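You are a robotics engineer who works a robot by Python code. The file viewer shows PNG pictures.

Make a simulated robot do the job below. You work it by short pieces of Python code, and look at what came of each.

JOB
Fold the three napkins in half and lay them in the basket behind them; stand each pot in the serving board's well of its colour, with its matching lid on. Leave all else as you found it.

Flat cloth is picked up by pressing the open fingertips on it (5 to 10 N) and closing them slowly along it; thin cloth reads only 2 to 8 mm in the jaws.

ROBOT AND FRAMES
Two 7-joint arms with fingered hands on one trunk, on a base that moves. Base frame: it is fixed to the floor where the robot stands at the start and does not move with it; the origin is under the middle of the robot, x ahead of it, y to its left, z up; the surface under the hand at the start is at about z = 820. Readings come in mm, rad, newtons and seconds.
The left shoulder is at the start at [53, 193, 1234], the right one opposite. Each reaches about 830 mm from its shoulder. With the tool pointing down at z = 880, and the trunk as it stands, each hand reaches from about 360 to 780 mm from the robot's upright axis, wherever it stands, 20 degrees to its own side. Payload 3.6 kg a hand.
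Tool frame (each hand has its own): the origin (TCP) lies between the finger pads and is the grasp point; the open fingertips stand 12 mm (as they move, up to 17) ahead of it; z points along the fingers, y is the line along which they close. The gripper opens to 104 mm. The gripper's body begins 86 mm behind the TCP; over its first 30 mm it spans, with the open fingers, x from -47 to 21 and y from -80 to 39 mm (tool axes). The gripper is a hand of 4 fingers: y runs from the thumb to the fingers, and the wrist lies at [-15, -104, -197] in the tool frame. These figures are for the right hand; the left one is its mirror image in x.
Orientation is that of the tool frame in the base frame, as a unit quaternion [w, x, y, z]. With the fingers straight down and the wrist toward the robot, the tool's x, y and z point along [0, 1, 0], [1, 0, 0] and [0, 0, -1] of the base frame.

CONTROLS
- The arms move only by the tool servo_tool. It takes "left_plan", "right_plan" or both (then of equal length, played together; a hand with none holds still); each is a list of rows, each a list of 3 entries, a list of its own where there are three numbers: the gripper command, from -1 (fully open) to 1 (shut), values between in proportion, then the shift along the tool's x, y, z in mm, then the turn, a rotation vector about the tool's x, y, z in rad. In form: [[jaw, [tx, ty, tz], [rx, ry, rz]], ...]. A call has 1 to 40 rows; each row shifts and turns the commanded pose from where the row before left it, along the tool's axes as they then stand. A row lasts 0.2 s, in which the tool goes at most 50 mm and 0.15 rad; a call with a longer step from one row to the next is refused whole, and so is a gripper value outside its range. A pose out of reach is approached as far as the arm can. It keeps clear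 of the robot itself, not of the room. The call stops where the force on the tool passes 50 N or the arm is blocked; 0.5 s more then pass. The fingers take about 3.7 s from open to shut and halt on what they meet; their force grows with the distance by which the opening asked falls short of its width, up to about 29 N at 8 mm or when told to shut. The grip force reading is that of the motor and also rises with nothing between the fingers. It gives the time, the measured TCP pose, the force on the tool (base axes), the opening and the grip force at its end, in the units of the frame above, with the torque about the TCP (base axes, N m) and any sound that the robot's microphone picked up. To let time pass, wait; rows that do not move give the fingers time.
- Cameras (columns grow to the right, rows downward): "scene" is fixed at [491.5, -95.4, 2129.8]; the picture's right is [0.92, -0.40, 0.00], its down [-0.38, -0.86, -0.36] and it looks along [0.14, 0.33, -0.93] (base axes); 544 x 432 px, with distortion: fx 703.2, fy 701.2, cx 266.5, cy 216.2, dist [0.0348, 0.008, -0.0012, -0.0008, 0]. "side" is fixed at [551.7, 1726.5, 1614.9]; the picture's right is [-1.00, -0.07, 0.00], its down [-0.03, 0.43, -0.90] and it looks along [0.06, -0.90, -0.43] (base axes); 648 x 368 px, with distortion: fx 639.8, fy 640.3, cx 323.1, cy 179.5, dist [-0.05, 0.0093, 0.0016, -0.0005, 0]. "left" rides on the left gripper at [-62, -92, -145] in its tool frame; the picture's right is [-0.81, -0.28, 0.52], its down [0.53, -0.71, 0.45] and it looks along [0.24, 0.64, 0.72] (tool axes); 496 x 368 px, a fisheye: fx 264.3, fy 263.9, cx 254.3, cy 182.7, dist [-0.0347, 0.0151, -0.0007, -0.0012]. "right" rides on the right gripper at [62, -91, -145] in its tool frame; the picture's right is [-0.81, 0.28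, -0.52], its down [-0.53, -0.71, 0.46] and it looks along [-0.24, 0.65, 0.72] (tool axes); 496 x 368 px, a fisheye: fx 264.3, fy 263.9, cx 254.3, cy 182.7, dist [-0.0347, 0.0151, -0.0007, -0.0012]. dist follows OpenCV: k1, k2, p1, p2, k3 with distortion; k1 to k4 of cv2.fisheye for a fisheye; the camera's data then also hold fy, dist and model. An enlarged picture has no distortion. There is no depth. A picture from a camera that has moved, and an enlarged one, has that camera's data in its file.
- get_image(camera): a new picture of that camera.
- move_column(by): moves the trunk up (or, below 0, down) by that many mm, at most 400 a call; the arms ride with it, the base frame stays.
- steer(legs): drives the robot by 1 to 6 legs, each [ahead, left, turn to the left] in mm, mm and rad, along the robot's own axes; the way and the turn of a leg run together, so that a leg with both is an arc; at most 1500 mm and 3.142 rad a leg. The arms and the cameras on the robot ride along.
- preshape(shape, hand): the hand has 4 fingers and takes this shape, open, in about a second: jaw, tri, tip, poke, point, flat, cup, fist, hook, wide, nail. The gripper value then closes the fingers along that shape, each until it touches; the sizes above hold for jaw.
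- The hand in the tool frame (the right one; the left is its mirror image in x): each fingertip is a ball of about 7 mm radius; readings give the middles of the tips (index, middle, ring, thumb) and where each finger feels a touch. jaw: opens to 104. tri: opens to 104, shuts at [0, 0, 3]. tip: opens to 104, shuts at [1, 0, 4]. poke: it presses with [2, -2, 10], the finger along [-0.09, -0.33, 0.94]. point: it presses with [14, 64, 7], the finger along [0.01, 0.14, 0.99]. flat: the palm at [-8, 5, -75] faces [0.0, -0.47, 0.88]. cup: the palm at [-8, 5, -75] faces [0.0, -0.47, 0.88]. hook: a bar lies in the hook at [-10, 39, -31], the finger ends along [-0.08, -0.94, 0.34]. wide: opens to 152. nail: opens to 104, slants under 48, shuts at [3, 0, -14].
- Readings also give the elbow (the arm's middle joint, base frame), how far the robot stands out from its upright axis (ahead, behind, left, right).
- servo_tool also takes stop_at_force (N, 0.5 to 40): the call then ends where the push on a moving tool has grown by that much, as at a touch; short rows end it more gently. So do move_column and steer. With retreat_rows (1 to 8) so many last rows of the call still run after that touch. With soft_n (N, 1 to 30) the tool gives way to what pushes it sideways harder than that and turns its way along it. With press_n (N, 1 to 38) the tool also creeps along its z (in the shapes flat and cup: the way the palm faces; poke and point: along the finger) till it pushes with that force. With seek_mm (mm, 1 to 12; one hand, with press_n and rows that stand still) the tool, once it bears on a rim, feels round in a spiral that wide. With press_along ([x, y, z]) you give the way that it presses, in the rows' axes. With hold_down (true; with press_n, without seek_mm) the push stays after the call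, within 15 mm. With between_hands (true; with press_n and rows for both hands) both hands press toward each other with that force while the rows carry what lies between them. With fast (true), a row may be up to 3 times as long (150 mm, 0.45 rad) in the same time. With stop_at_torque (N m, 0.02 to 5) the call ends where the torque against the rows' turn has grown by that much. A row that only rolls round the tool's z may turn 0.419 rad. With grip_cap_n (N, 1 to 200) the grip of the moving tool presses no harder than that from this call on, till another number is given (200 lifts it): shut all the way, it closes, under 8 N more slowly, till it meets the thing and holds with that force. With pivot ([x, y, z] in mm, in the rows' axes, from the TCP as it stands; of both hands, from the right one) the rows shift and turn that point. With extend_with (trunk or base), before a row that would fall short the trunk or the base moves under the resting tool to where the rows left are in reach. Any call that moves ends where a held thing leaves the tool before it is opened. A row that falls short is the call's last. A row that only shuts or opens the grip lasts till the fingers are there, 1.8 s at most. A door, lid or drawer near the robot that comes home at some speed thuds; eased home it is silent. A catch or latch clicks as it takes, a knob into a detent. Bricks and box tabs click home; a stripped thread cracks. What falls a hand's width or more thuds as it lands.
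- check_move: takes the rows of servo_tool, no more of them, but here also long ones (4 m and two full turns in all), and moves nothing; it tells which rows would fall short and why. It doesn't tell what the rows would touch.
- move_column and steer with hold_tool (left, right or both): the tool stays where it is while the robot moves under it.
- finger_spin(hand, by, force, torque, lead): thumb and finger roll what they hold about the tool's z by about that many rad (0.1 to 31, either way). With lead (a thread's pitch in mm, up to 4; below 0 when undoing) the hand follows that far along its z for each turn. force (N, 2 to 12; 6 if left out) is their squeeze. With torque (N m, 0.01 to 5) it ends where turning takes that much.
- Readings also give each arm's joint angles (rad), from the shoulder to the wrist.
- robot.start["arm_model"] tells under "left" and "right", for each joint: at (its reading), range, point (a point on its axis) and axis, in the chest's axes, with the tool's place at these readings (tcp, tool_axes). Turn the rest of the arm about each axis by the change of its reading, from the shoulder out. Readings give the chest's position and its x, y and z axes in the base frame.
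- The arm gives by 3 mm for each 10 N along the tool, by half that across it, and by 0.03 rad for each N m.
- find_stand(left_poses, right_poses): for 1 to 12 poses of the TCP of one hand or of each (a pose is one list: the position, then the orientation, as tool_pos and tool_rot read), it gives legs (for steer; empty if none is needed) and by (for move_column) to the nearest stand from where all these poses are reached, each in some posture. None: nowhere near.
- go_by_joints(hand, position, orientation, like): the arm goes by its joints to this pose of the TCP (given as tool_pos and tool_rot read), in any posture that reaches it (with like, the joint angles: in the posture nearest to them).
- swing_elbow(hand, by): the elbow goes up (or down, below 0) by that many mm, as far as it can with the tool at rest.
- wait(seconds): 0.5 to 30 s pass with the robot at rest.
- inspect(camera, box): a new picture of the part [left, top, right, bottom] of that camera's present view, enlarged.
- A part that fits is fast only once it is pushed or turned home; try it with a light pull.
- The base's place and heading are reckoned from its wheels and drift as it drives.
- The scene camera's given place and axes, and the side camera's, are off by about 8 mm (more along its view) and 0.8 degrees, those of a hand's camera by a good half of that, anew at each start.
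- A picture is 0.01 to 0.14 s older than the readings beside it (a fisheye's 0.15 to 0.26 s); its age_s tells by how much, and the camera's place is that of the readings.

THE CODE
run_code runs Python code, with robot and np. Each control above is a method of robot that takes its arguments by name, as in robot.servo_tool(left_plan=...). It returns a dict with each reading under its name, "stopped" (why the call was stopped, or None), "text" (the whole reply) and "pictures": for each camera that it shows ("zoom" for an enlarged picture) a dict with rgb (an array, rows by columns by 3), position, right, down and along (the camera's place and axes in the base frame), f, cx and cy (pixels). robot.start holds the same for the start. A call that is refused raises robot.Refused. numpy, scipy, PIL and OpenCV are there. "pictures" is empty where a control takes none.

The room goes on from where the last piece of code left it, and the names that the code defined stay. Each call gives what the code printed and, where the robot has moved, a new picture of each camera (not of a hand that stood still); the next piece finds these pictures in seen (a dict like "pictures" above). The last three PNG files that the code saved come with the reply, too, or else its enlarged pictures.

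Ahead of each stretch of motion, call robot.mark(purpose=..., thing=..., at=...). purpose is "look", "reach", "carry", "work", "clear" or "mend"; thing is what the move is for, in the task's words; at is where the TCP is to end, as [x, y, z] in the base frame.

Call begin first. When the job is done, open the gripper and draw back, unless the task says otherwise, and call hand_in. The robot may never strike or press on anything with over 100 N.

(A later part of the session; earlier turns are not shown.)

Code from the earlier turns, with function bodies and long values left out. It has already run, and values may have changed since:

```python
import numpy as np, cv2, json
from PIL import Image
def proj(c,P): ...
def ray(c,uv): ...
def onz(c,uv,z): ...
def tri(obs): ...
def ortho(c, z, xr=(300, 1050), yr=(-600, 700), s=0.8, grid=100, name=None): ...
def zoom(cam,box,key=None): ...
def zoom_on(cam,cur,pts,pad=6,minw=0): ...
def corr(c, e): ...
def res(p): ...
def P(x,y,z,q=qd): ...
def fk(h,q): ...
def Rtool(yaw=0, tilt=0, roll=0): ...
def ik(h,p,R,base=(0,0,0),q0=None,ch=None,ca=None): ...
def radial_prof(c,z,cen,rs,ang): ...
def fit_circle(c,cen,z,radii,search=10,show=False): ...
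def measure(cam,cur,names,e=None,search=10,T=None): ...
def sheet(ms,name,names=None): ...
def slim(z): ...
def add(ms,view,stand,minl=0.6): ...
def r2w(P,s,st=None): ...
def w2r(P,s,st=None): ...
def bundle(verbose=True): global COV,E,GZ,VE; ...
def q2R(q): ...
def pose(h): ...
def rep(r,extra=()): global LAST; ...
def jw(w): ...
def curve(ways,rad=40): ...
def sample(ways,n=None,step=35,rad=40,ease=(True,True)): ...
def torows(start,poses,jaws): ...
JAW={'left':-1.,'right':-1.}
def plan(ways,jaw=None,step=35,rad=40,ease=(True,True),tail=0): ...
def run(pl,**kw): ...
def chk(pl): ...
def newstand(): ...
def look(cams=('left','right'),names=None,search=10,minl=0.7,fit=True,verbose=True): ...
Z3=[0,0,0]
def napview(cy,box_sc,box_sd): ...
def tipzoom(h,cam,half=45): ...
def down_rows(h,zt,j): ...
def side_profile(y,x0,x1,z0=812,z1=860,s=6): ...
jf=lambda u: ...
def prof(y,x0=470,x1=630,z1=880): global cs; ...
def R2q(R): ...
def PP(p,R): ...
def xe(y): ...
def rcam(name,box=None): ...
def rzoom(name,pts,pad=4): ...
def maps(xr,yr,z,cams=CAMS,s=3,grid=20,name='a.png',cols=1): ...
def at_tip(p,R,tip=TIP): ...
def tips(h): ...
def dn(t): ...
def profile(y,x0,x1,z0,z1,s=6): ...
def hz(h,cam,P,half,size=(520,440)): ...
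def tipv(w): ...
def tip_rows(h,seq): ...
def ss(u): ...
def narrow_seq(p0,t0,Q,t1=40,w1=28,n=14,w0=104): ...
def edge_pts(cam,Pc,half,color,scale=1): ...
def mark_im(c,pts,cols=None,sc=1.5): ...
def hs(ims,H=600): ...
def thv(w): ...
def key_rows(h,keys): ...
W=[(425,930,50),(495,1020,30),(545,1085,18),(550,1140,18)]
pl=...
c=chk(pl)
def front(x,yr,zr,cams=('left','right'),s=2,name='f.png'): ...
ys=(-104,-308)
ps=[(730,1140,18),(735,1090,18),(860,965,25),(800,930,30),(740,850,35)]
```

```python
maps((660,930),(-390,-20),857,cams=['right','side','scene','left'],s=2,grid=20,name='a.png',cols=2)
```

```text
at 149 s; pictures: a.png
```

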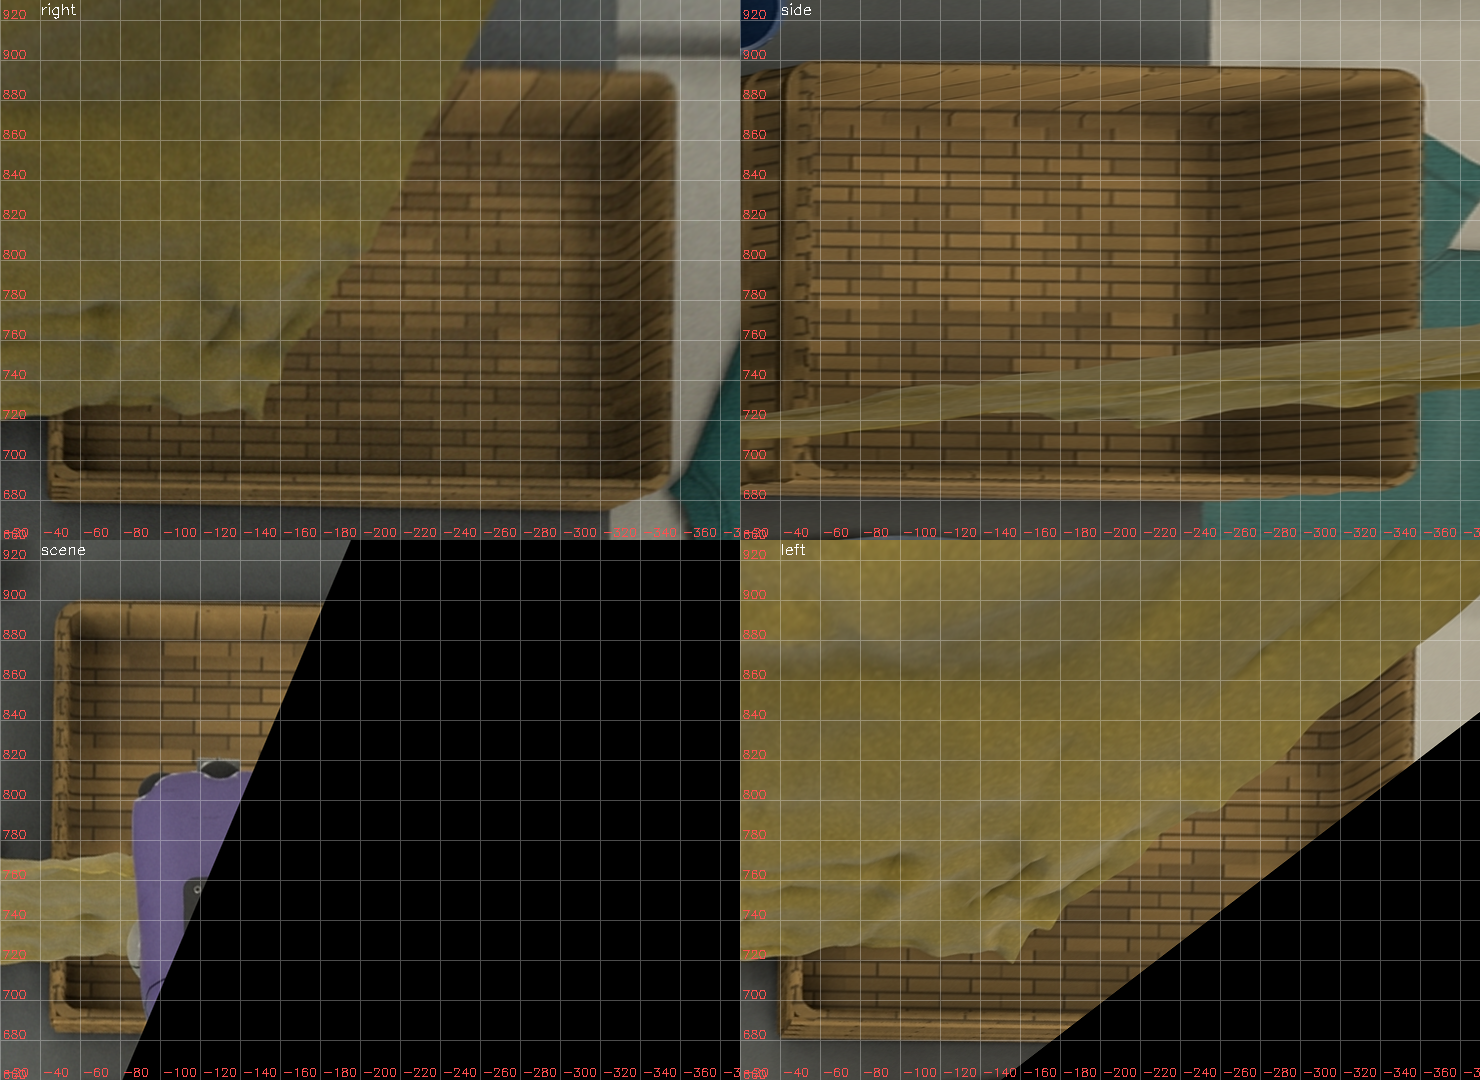

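```python
YB=-202.5; HS=100.3
def both(W,hs_=None,yc=None):
    yc=YB if yc is None else yc; h=HS if hs_ is None else hs_
    return {'left':[([x+1.5,yc+h,z],Rtool(0,t)) for x,z,t in W],'right':[([x-1.5,yc-h,z],Rtool(0,t)) for x,z,t in W]}
robot.mark(purpose='carry',thing='yellow napkin',at=[800,YB,1042])
pl=plan(both([(735,1138,18),(736,1102,18)]),jaw={'left':1.,'right':1.},step=22,rad=25)
c=chk(pl)
if 'every row' in c['text']:
    r=run(pl)
    Image.fromarray(profile(-75,660,930,800,1000,s=3)).save('a.png')
    maps((660,930),(-390,-20),829,cams=['right','left'],s=2,grid=20,name='b.png',cols=2)
```

```text
check: every row is in reach
left fingertips at the last pose, as now bent (base frame): [[737.0, -107.0, 1099.0], [740.0, -90.0, 1098.0], [737.0, -73.0, 1102.0], [732.0, -98.0, 1097.0]]
right fingertips at the last pose, as now bent (base frame): [[736.0, -295.0, 1099.0], [738.0, -313.0, 1098.0], [733.0, -330.0, 1102.0], [729.0, -302.0, 1096.0]]
t 152.2 stopped: None | base [145.1, -131.7, 0.003]
  left [736.5, -101.2, 1101.7] z [ 0.309  0.004 -0.951] y [ 0.951 -0.002  0.309] F [0.2, -0.1, 0.1] w 0.0 g 8.1
  right [734.2, -301.7, 1101.9] z [ 0.314  0.005 -0.949] y [0.949 0.004 0.314] F [-0.5, 0.2, -0.2] w 0.0 g 7.7
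   left joints allow a turn about the tool's z of [2.793, -1.047]
   right joints allow a turn about the tool's z of [2.094, -3.491]
at 153 s; pictures: scene, right, left, side, a.png, b.png
```

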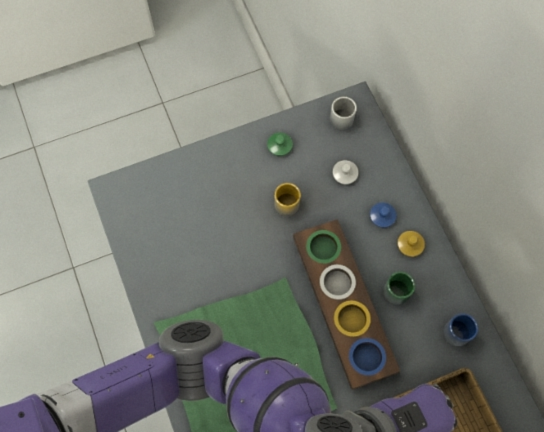

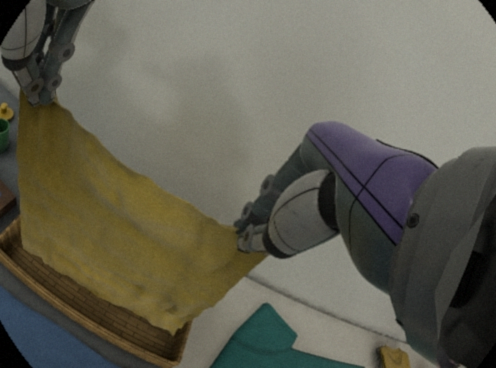

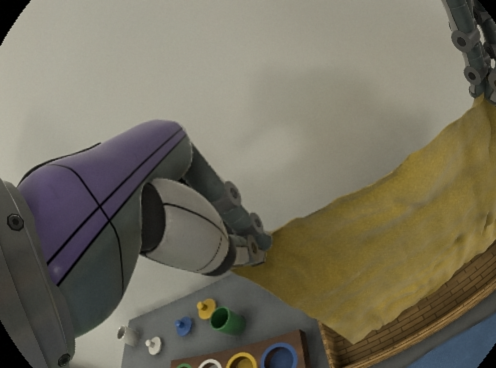

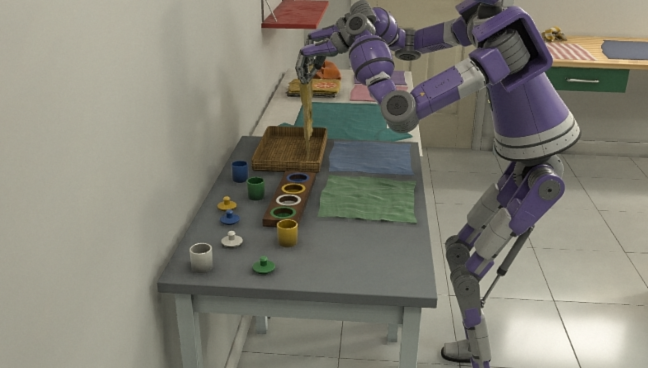

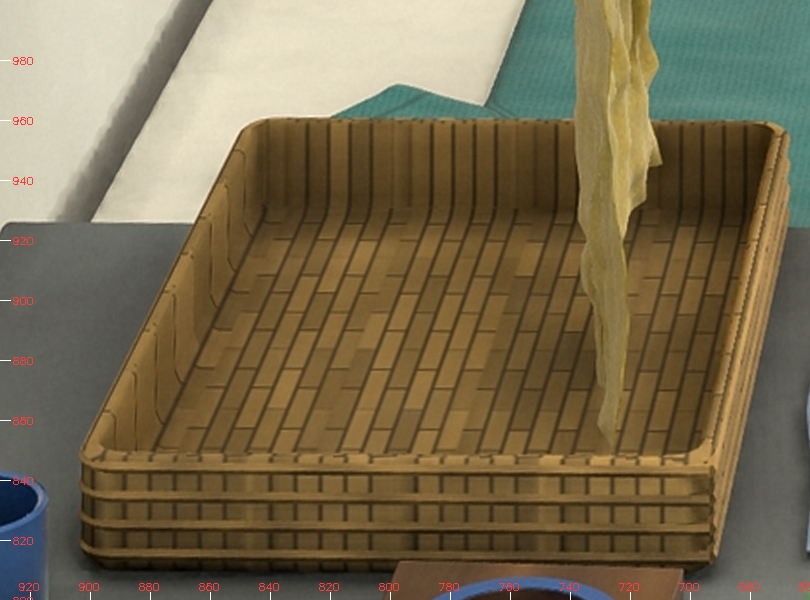

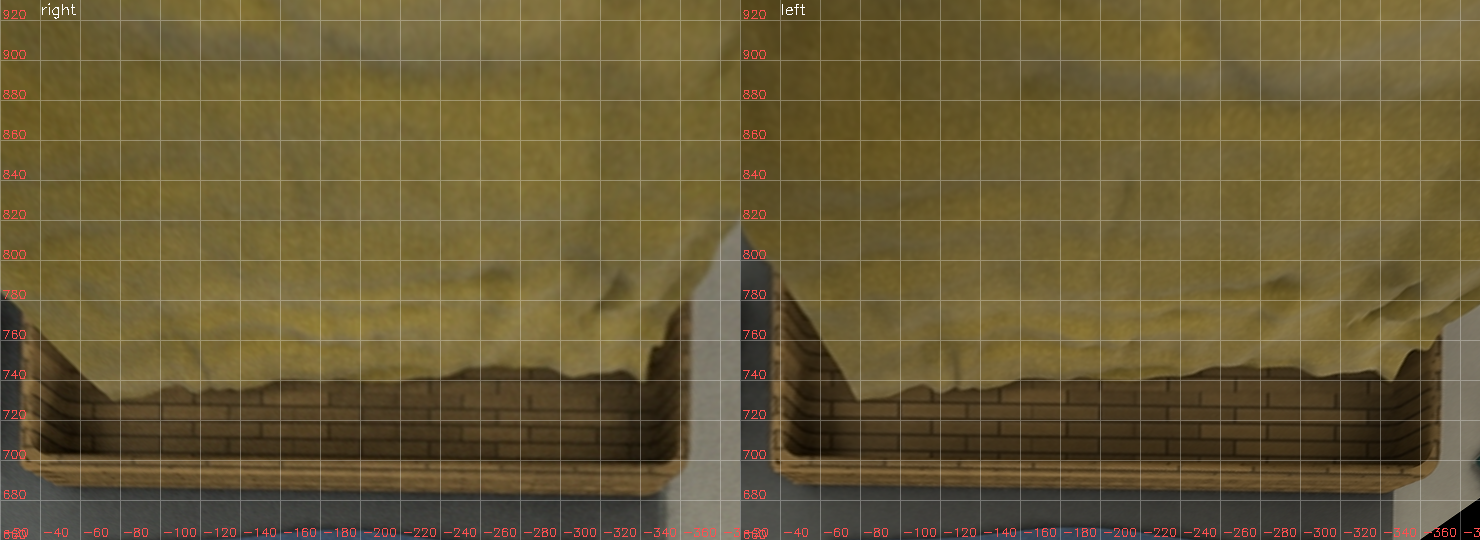

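```python
import inspect as _i
print(pose('left'), pose('right'), JAW)
```

```text
(array([ 736.5, -101.2, 1101.7]), array([[ 0.001,  0.951,  0.309],
       [ 1.   , -0.002,  0.004],
       [ 0.004,  0.309, -0.951]])) (array([ 734.2, -301.7, 1101.9]), array([[-0.005,  0.949,  0.314],
       [ 1.   ,  0.004,  0.005],
       [ 0.004,  0.314, -0.949]])) {'left': 1.0, 'right': 1.0}
at 153 s; pictures: none, as the robot has not moved
```

```python
ims=[robot.get_image(camera=c)['pictures'][c]['rgb'] for c in ('scene','side','left','right')]
Image.fromarray(np.vstack([np.pad(hs(ims[:2],432),((0,0),(0,0),(0,0)))[:, :1300] if False else cv2.resize(hs(ims[:2],432),(1300,432)), cv2.resize(hs(ims[2:],480),(1300,480))])).save('now0.png')
Image.fromarray(profile(-75,640,940,800,1160,s=2.5)).save('prof0.png')
```

```text
at 153 s; pictures: now0.png, prof0.png
```

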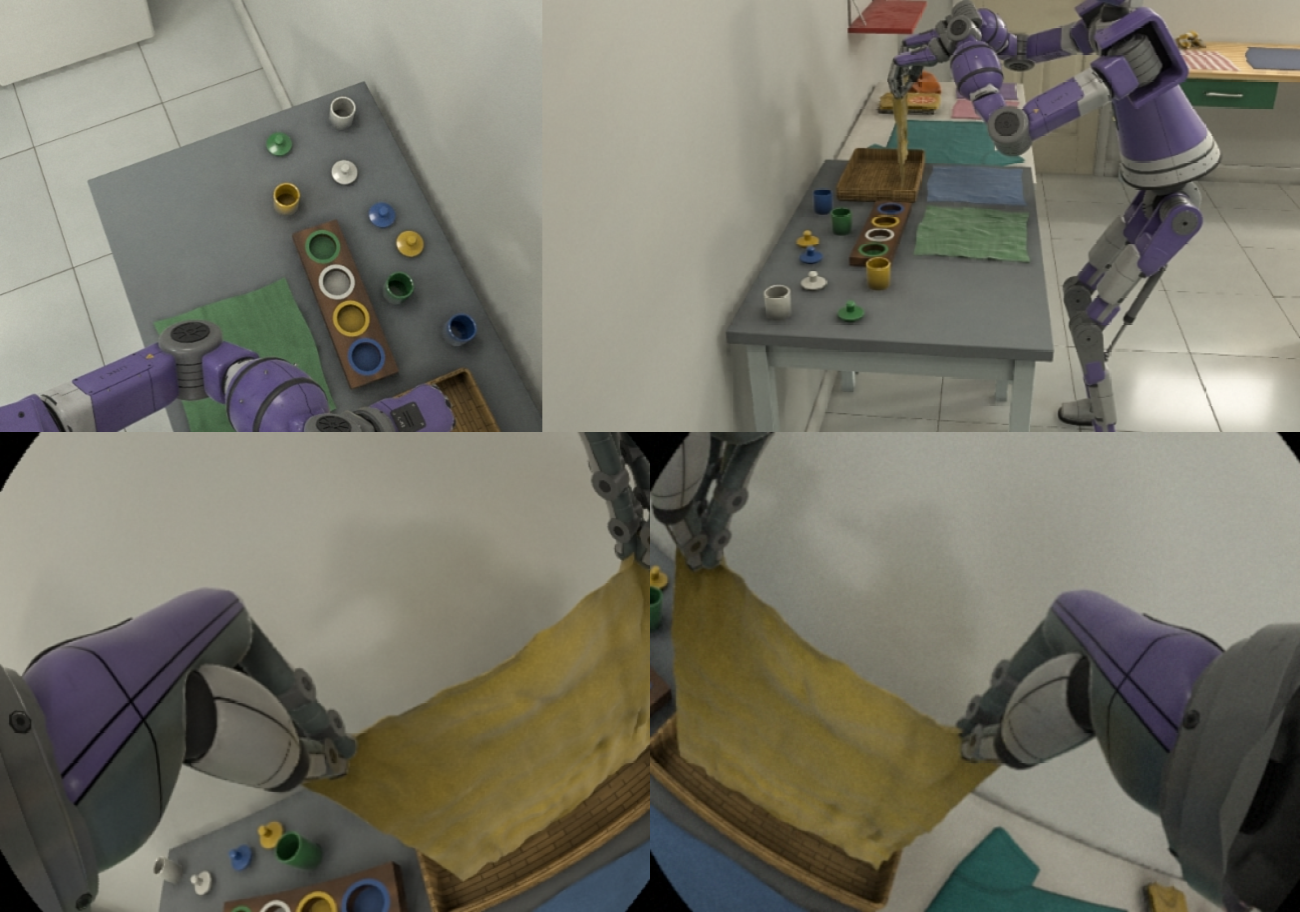

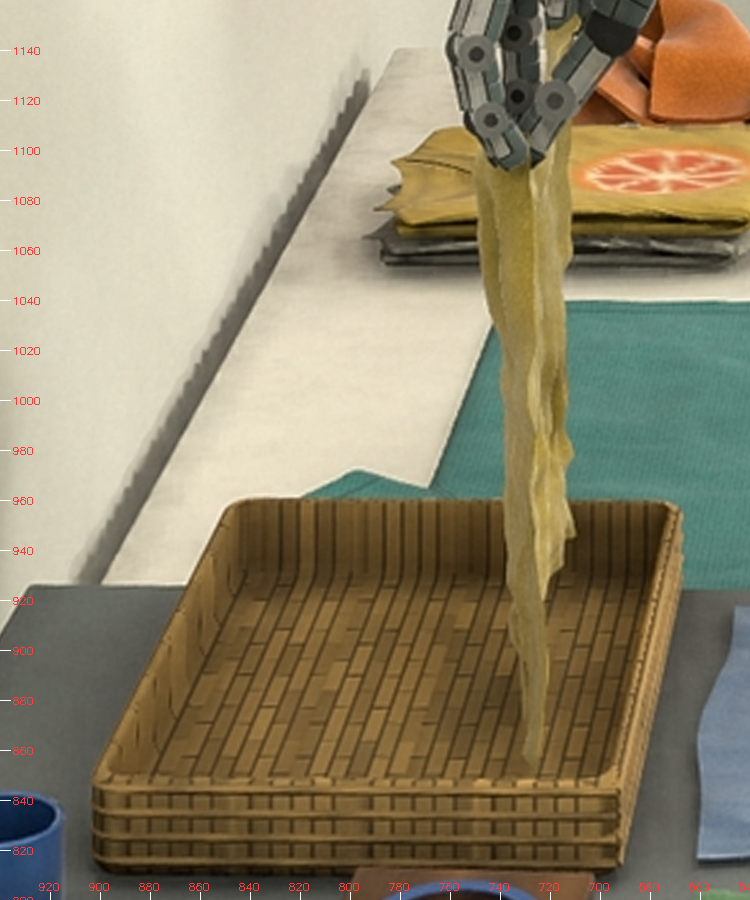

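```python
robot.mark(purpose='work',thing='yellow napkin',at=[866,-202,974])
pl=plan(both([(737,1092,18),(756,1082,18),(800,1040,21),(866,974,25)]),jaw={'left':1.,'right':1.},step=18)
print(len(pl['left_plan'])); r=chk(pl)
```

```text
13
check: every row is in reach
left fingertips at the last pose, as now bent (base frame): [[868.0, -109.0, 972.0], [872.0, -92.0, 971.0], [868.0, -75.0, 974.0], [864.0, -100.0, 968.0]]
right fingertips at the last pose, as now bent (base frame): [[866.0, -297.0, 970.0], [868.0, -315.0, 970.0], [863.0, -332.0, 973.0], [859.0, -304.0, 967.0]]
at 153 s; pictures: scene, side
```

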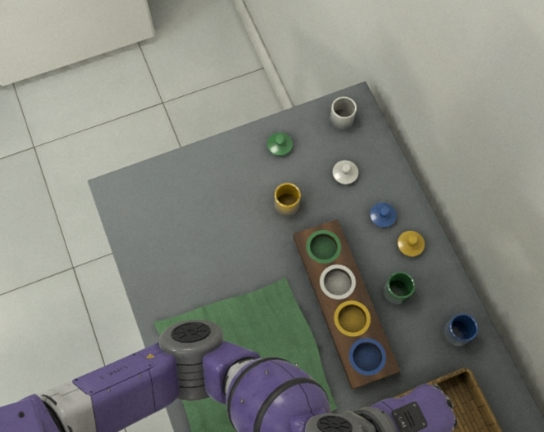

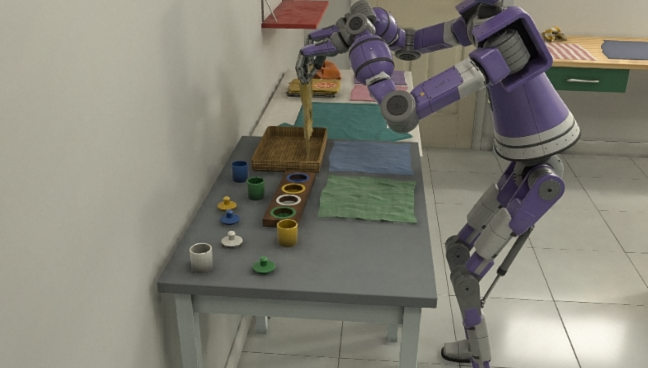

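```python
r=run(pl)
Image.fromarray(profile(-75,640,940,800,1060,s=3)).save('prof1.png')
maps((670,920),(-380,-30),829,cams=('left','right'),s=2,name='a1.png',cols=1)
```

```text
t 155.6 stopped: None | base [145.1, -131.7, 0.003]
  left [867.6, -102.5, 974.5] z [ 0.421 -0.007 -0.907] y [0.907 0.003 0.421] F [0.2, -0.4, 0.2] w 0.0 g 8.2
  right [863.8, -304.1, 973.4] z [ 0.415 -0.009 -0.91 ] y [ 0.91  -0.001  0.415] F [-0.6, 0.2, -0.1] w 0.0 g 8.2
   left joints allow a turn about the tool's z of [1.396, -1.047]
   right joints allow a turn about the tool's z of [1.571, -0.698]
at 156 s; pictures: scene, right, left, side, prof1.png, a1.png
```

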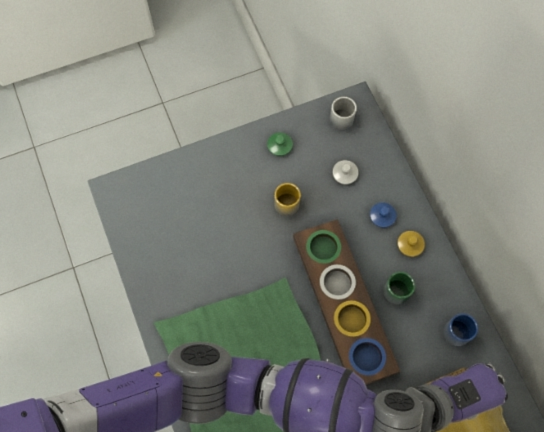

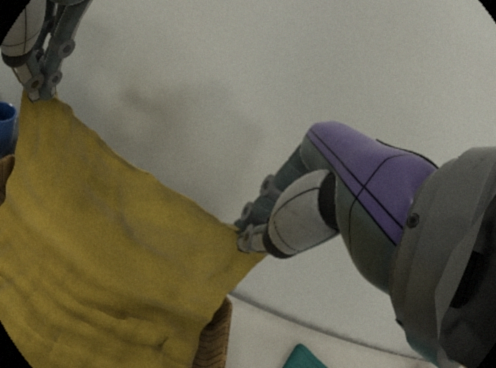

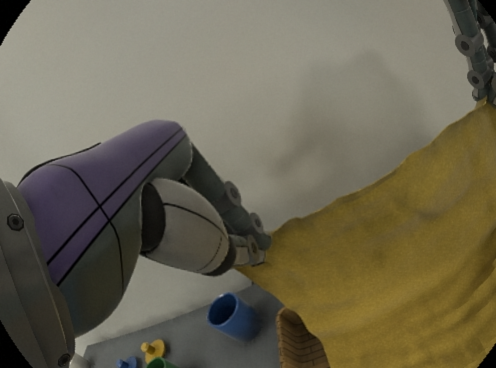

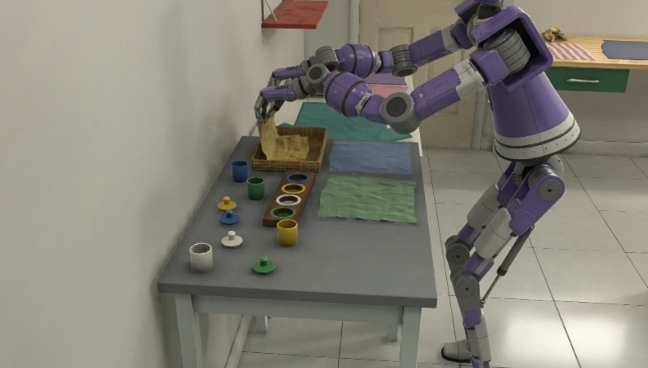

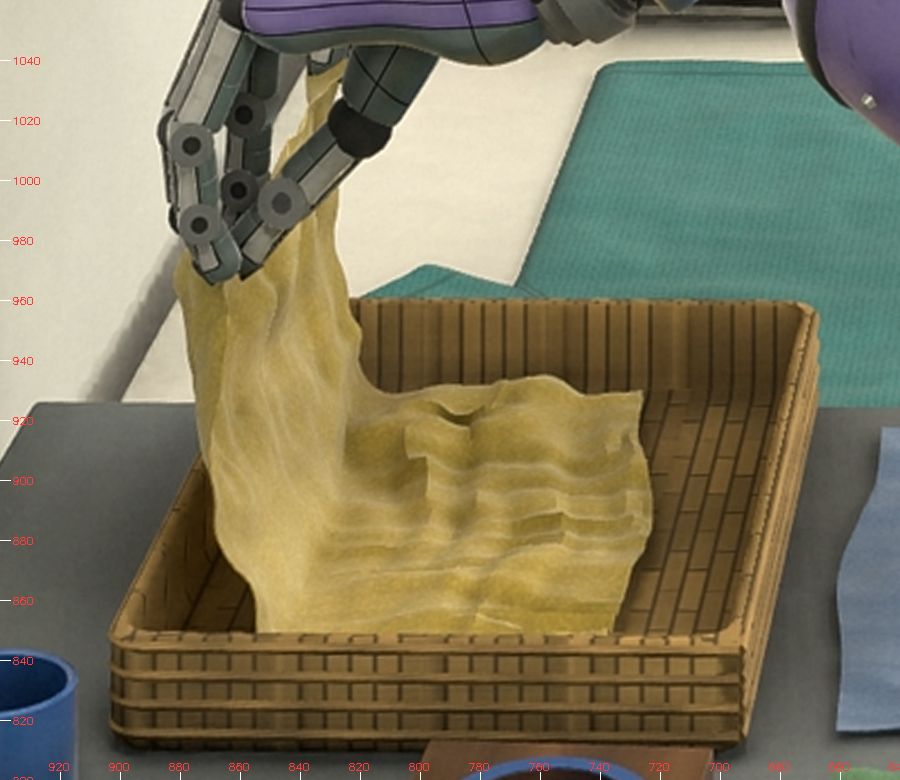

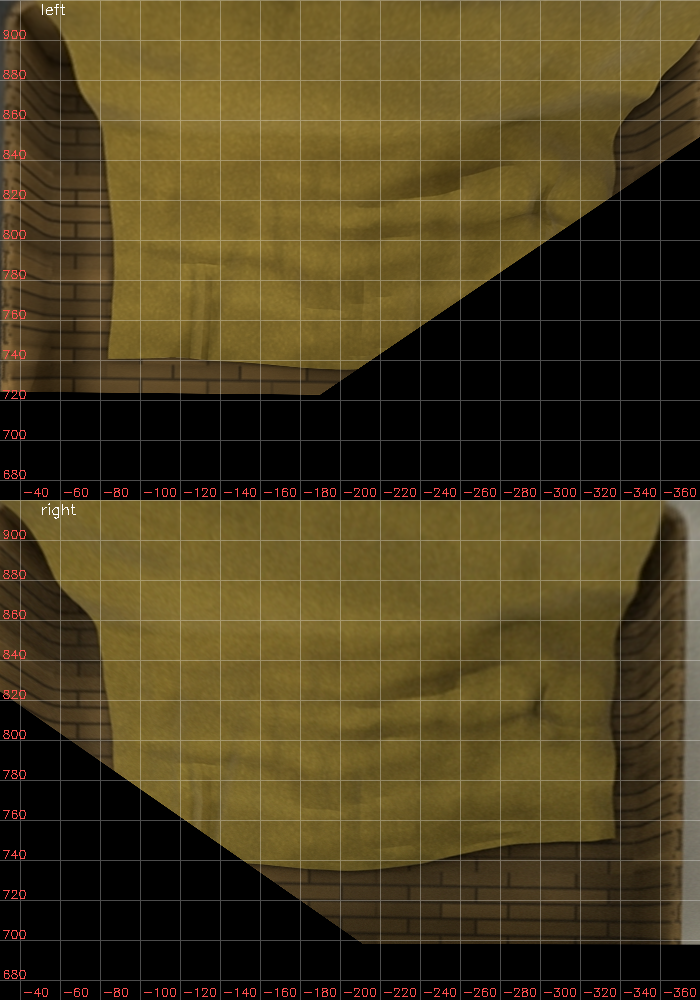

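```python
def both2(W):
    # W: (x,z,tilt,yc,skew) skew = x(right)-x(left)
    return {'left':[([x-s/2,yc+HS,z],Rtool(0,t)) for x,z,t,yc,s in W],'right':[([x+s/2,yc-HS,z],Rtool(0,t)) for x,z,t,yc,s in W]}
robot.mark(purpose='work',thing='yellow napkin',at=[746,-207,856])
pl=plan(both2([(835,957,22,-204,0),(790,922,17,-206,3),(757,882,13,-207,6),(746,858,11,-207,6)]),jaw={'left':1.,'right':1.},step=18)
r=robot.check_move(**pl); print(r['text'])
if 'every row' in r['text']:
    r=run(pl)
    Image.fromarray(profile(-85,660,920,800,980,s=4)).save('prof2.png')
    maps((670,920),(-380,-30),833,cams=('left','right'),s=2,name='a2.png',cols=1)
```

```text
every row is in reach
left fingertips at the last pose, as now bent (base frame): [[743.0, -113.0, 855.0], [746.0, -96.0, 853.0], [743.0, -79.0, 858.0], [738.0, -104.0, 853.0]]
right fingertips at the last pose, as now bent (base frame): [[751.0, -300.0, 854.0], [751.0, -318.0, 853.0], [748.0, -335.0, 857.0], [743.0, -307.0, 853.0]]
t 158.7 stopped: None | base [145.1, -131.7, 0.003]
  left [743.6, -106.4, 858.1] z [ 0.192 -0.    -0.981] y [ 0.981 -0.001  0.192] F [0.3, -0.3, 0.4] w 0.0 g 8.2
  right [749.0, -306.2, 857.2] z [ 0.194  0.005 -0.981] y [ 0.981 -0.002  0.194] F [-0.4, 0.2, 0.0] w 0.0 g 8.6
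   left joints allow a turn about the tool's z of [1.92, -1.571]
   right joints allow a turn about the tool's z of [2.094, -1.92]
at 159 s; pictures: scene, right, left, side, prof2.png, a2.png
```

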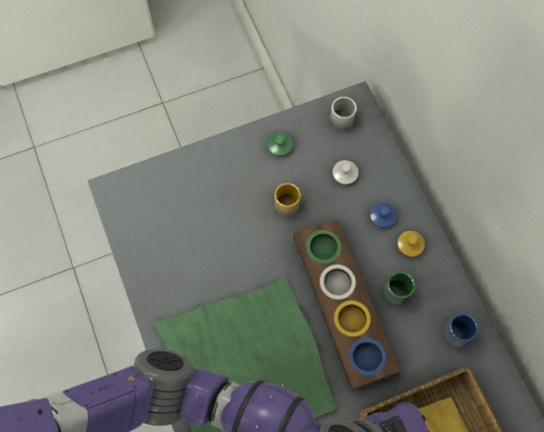

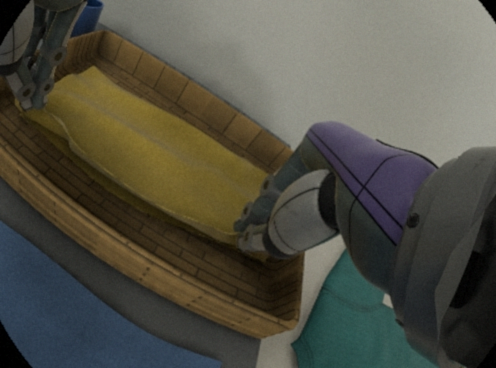

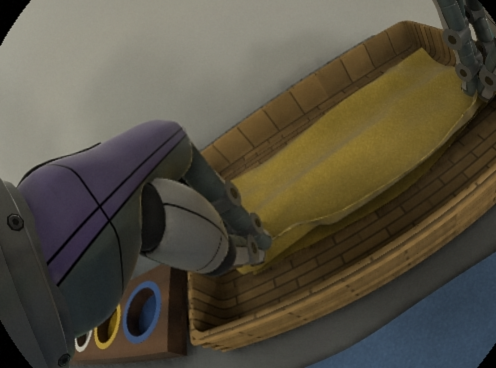

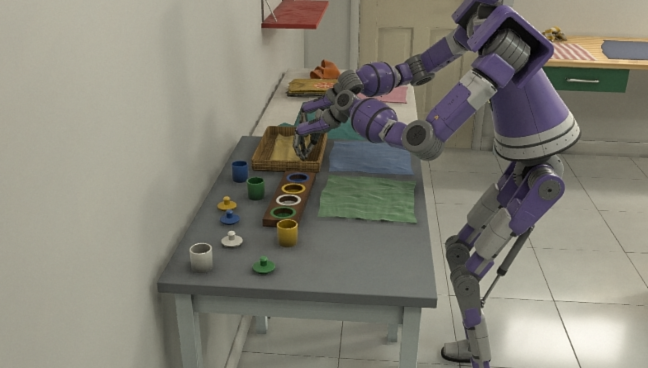

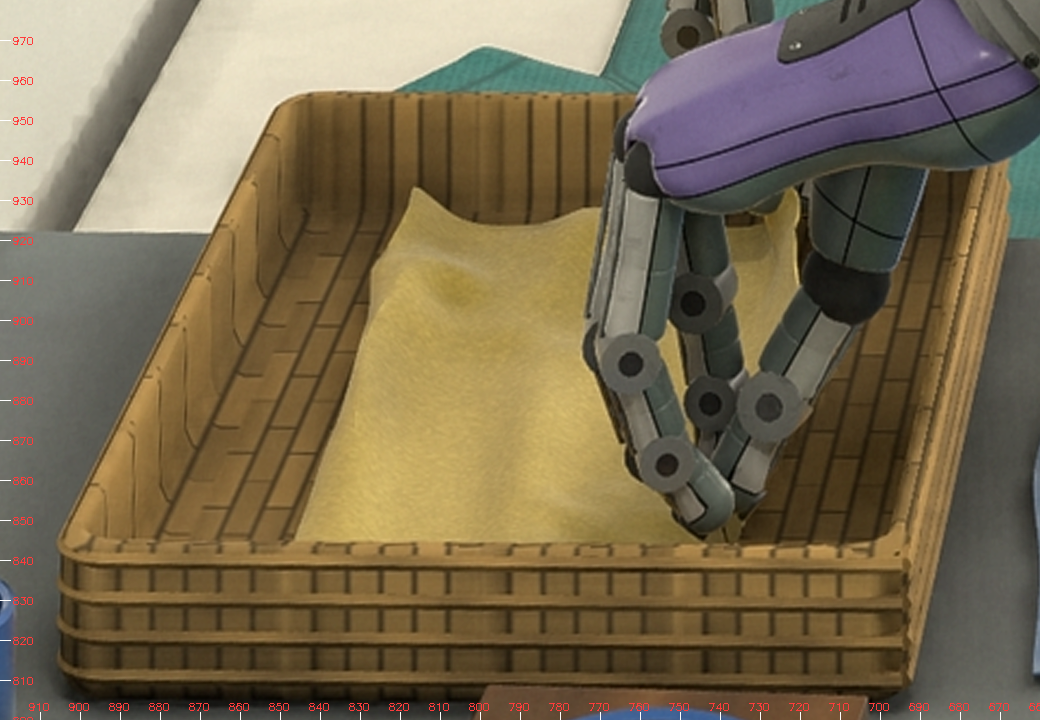

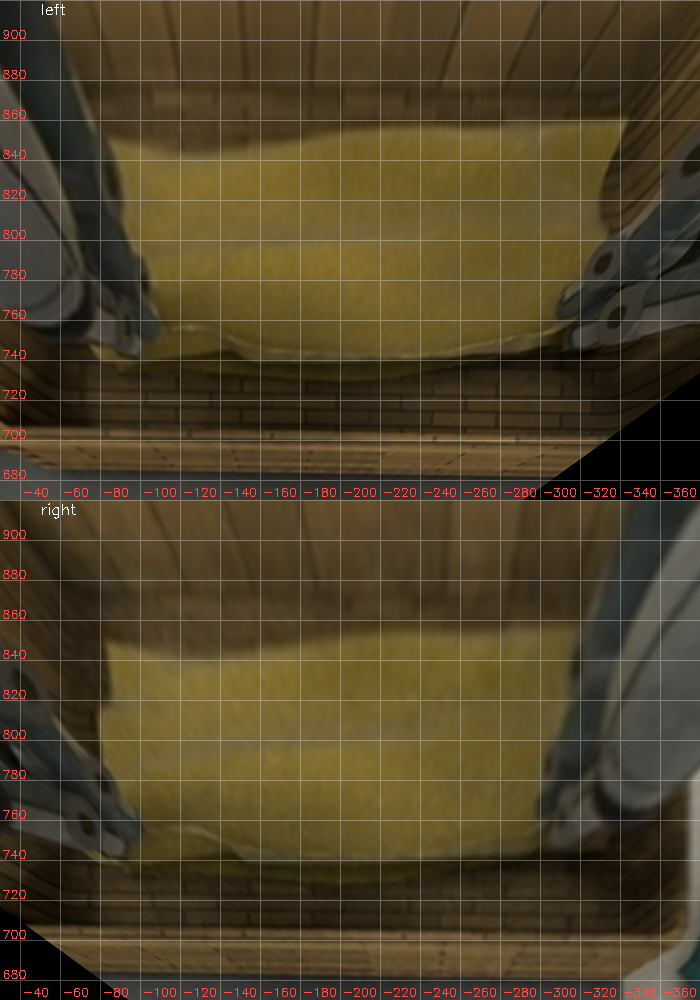

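```python
ims=[]
for n in ('left','right'):
    for yy in (-100,-310):
        c=rzoom(n,[[715,yy-45,830],[715,yy+45,830],[790,yy-45,860],[790,yy+45,860]])
        ims.append(np.clip(cv2.resize(c['rgb'],(640,480))*1.8,0,255).astype(np.uint8))
Image.fromarray(np.vstack([np.hstack(ims[:2]),np.hstack(ims[2:])])).save('z3.png')
ims=[]
for z in (838,846,854):
    row=[]
    for n in ('left','right'):
        c=rzoom(n,[[x,y,z] for x in (715,780) for y in (-350,-200,-60)])
        row.append(np.clip(ortho(c,z,(715,785),(-350,-60),s=2.4,grid=20)*1.6,0,255).astype(np.uint8))
    ims.append(np.hstack(row))
Image.fromarray(np.vstack(ims)).save('z4.png')
print(rcam('left')['position'],rcam('right')['position'])
```

```text
[ 635.125 -168.161  976.286] [ 621.893 -240.563  988.335]
at 159 s; pictures: z3.png, z4.png
```

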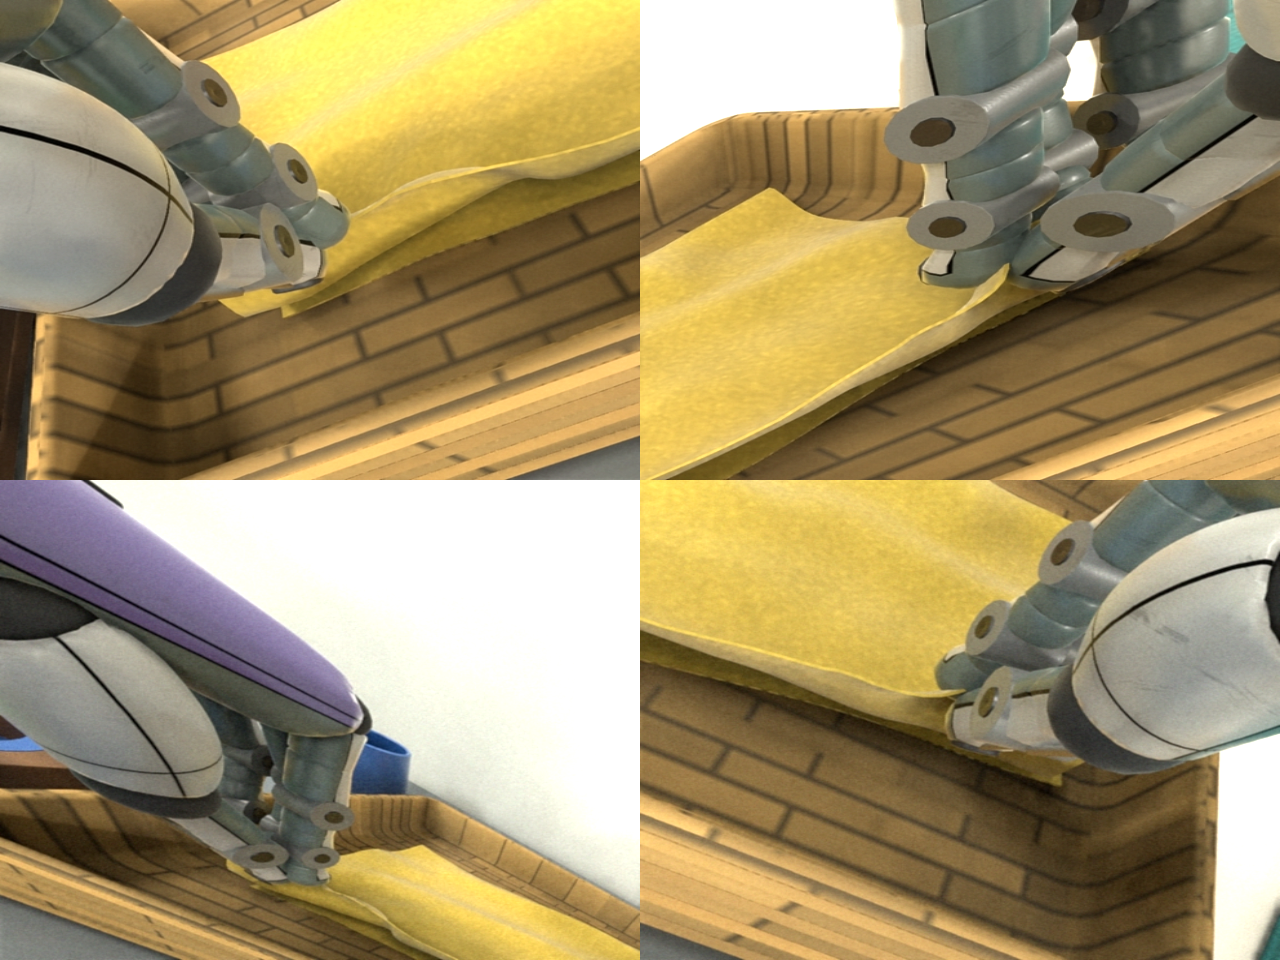

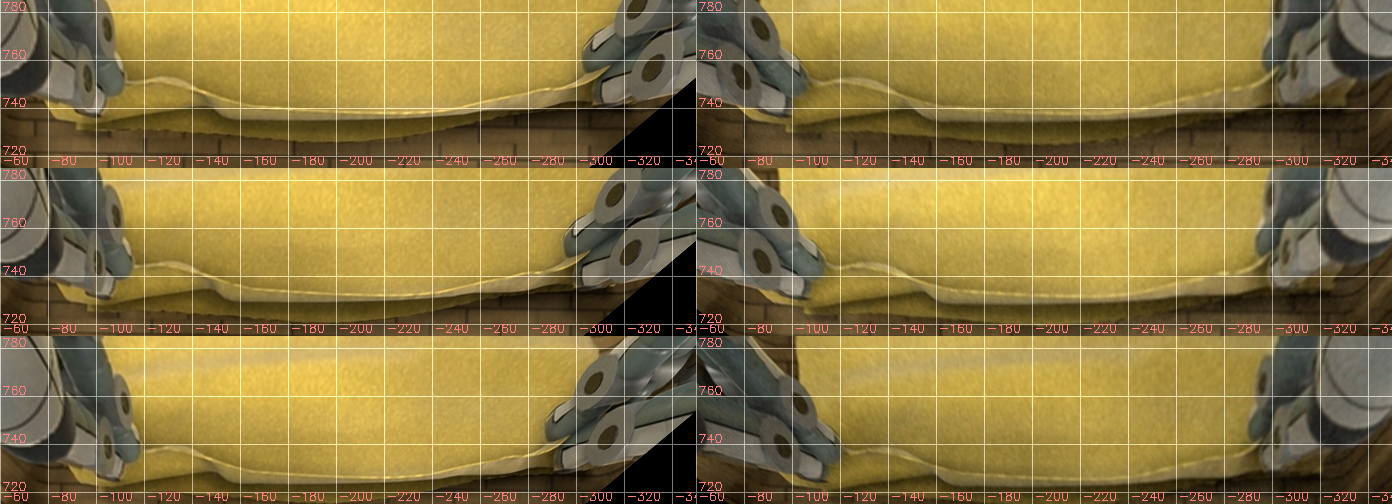

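```python
robot.mark(purpose='work',thing='yellow napkin',at=[740,-207,843])
pl=plan(both2([(739,852,14,-207,6),(740,843,17,-207,6)]),jaw={'left':1.,'right':1.},step=6)
print(len(pl['left_plan']))
r=run(pl)
def basket_views(tag,zs=(830,838)):
    ims=[]
    for z in zs:
        row=[]
        for n in ('left','right'):
            c=rzoom(n,[[x,y,z] for x in (705,890) for y in (-350,-200,-60)])
            row.append(np.clip(ortho(c,z,(700,890),(-350,-60),s=2.4,grid=20)*1.6,0,255).astype(np.uint8))
        ims.append(np.hstack(row))
    Image.fromarray(np.vstack(ims)).save(f'bv{tag}.png')
basket_views(1)
Image.fromarray(profile(-85,660,920,800,980,s=4)).save('prof3.png')
```

```text
4
t 160.0 stopped: None | base [145.1, -131.7, 0.003]
  left [736.8, -107.0, 842.6] z [ 0.294  0.003 -0.956] y [0.956 0.001 0.294] F [0.1, -0.2, 0.9] w 0.0 g 7.8
  right [743.7, -307.2, 844.7] z [ 0.294 -0.006 -0.956] y [ 0.956 -0.001  0.294] F [-0.2, 0.2, 1.6] w 0.0 g 7.7
   left joints allow a turn about the tool's z of [2.269, -1.745]
   right joints allow a turn about the tool's z of [2.618, -0.698]
at 160 s; pictures: scene, right, left, side, bv1.png, prof3.png
```

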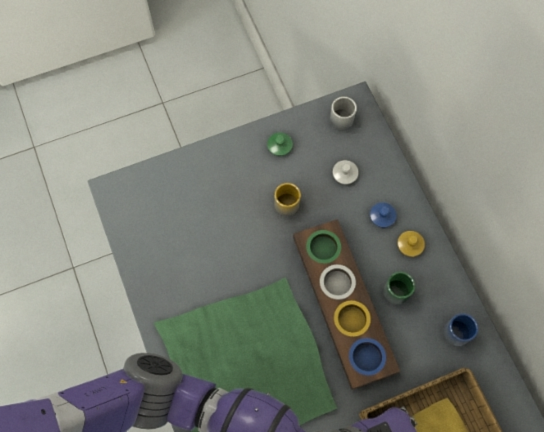

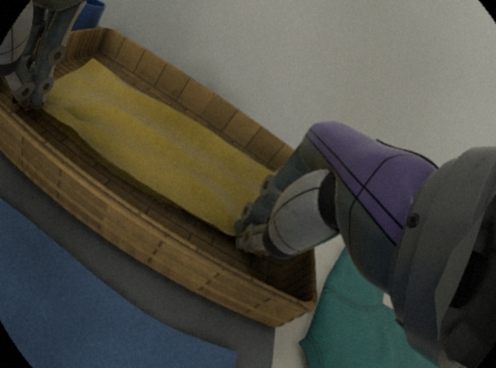

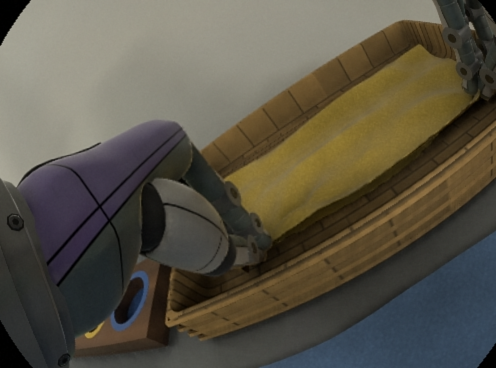

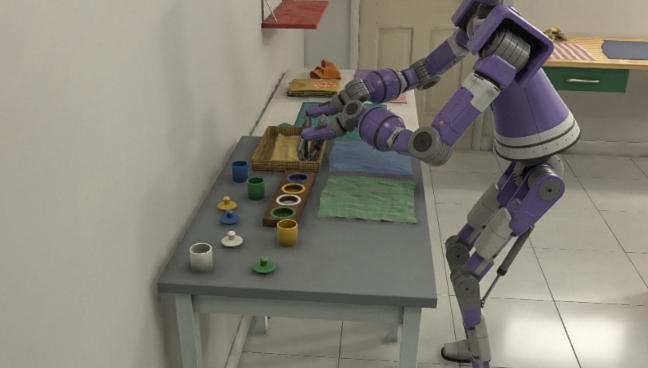

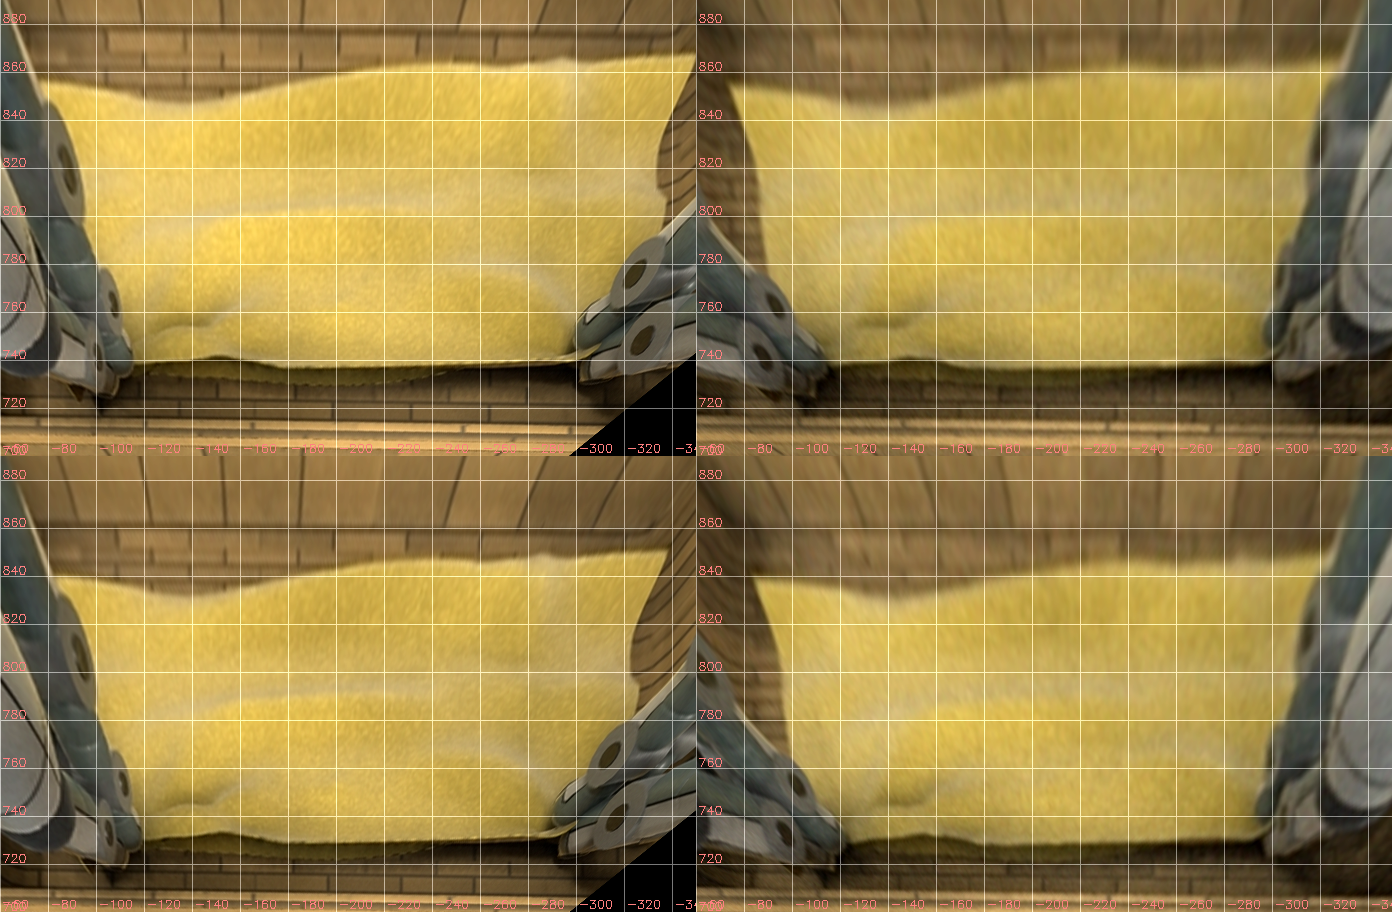

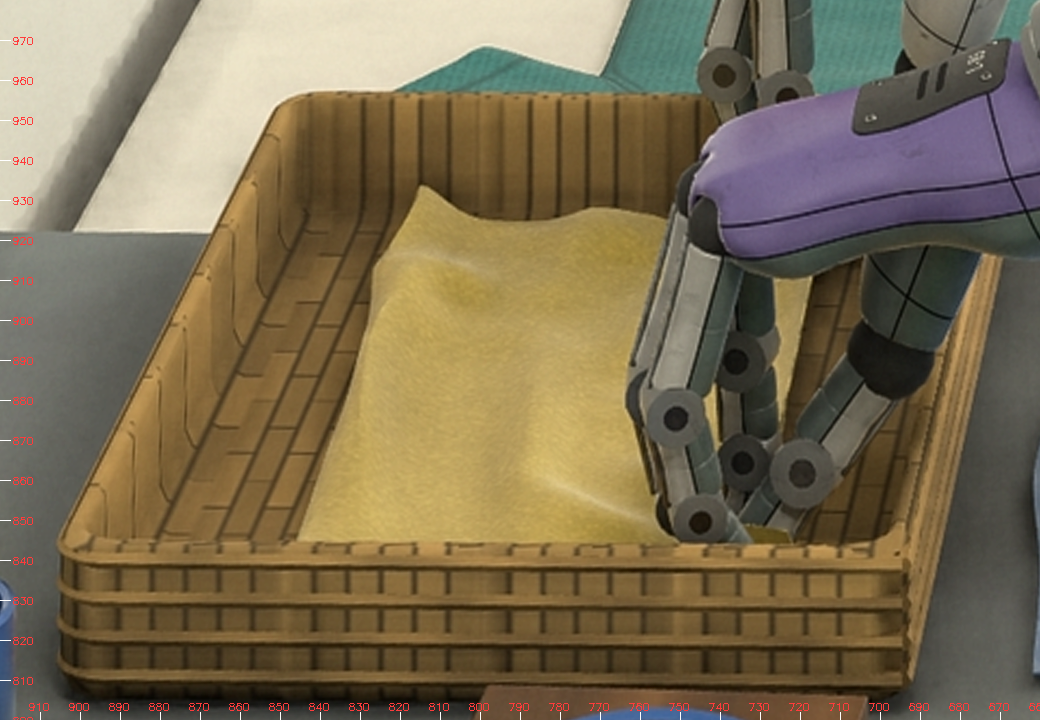

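```python
robot.mark(purpose='clear',thing='yellow napkin',at=[738,-207,905])
j=jw(24)
rows=[[j,[0,0,0],[0,0,0]]]
r=run({'left_plan':rows,'right_plan':rows})
pl=plan(both2([(739,865,17,-207,6),(736,905,19,-207,6)]),jaw={'left':j,'right':j},step=14)
r=run(pl)
basket_views(2)
Image.fromarray(profile(-85,660,920,800,980,s=4)).save('prof4.png')
```

```text
t 161.7 stopped: None | base [145.1, -131.7, 0.003]
  left [737.3, -107.1, 843.5] z [ 0.291  0.001 -0.957] y [0.957 0.004 0.291] F [2.9, -0.3, 2.7] w 27.2 g 0.0
  right [743.0, -307.9, 844.6] z [ 0.292 -0.004 -0.956] y [ 0.956 -0.001  0.292] F [-0.5, 0.4, 2.4] w 23.3 g 0.1
   left_mean force [1.49, -0.2, 1.62]
   left_touch [None, None, None, [-1.8, -41.8, -29.9]]
   right_mean force [-0.5, 0.23, 0.84]
   right_touch [None, None, None, [3.6, -22.6, 12.2]]
   left joints allow a turn about the tool's z of [2.269, -1.745]
   right joints allow a turn about the tool's z of [2.618, -0.698]
t 163.6 stopped: None | base [145.1, -131.7, 0.003]
  left [731.9, -106.7, 905.1] z [ 0.328 -0.002 -0.945] y [ 0.945 -0.003  0.328] F [0.2, -0.2, 0.1] w 24.7 g 0.0
  right [739.1, -307.2, 904.2] z [ 0.327  0.006 -0.945] y [0.945 0.002 0.327] F [-0.3, 0.3, -0.2] w 25.7 g 0.2
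   left joints allow a turn about the tool's z of [2.793, -2.269]
   right joints allow a turn about the tool's z of [3.142, -3.491]
at 164 s; pictures: scene, right, left, side, bv2.png, prof4.png
```

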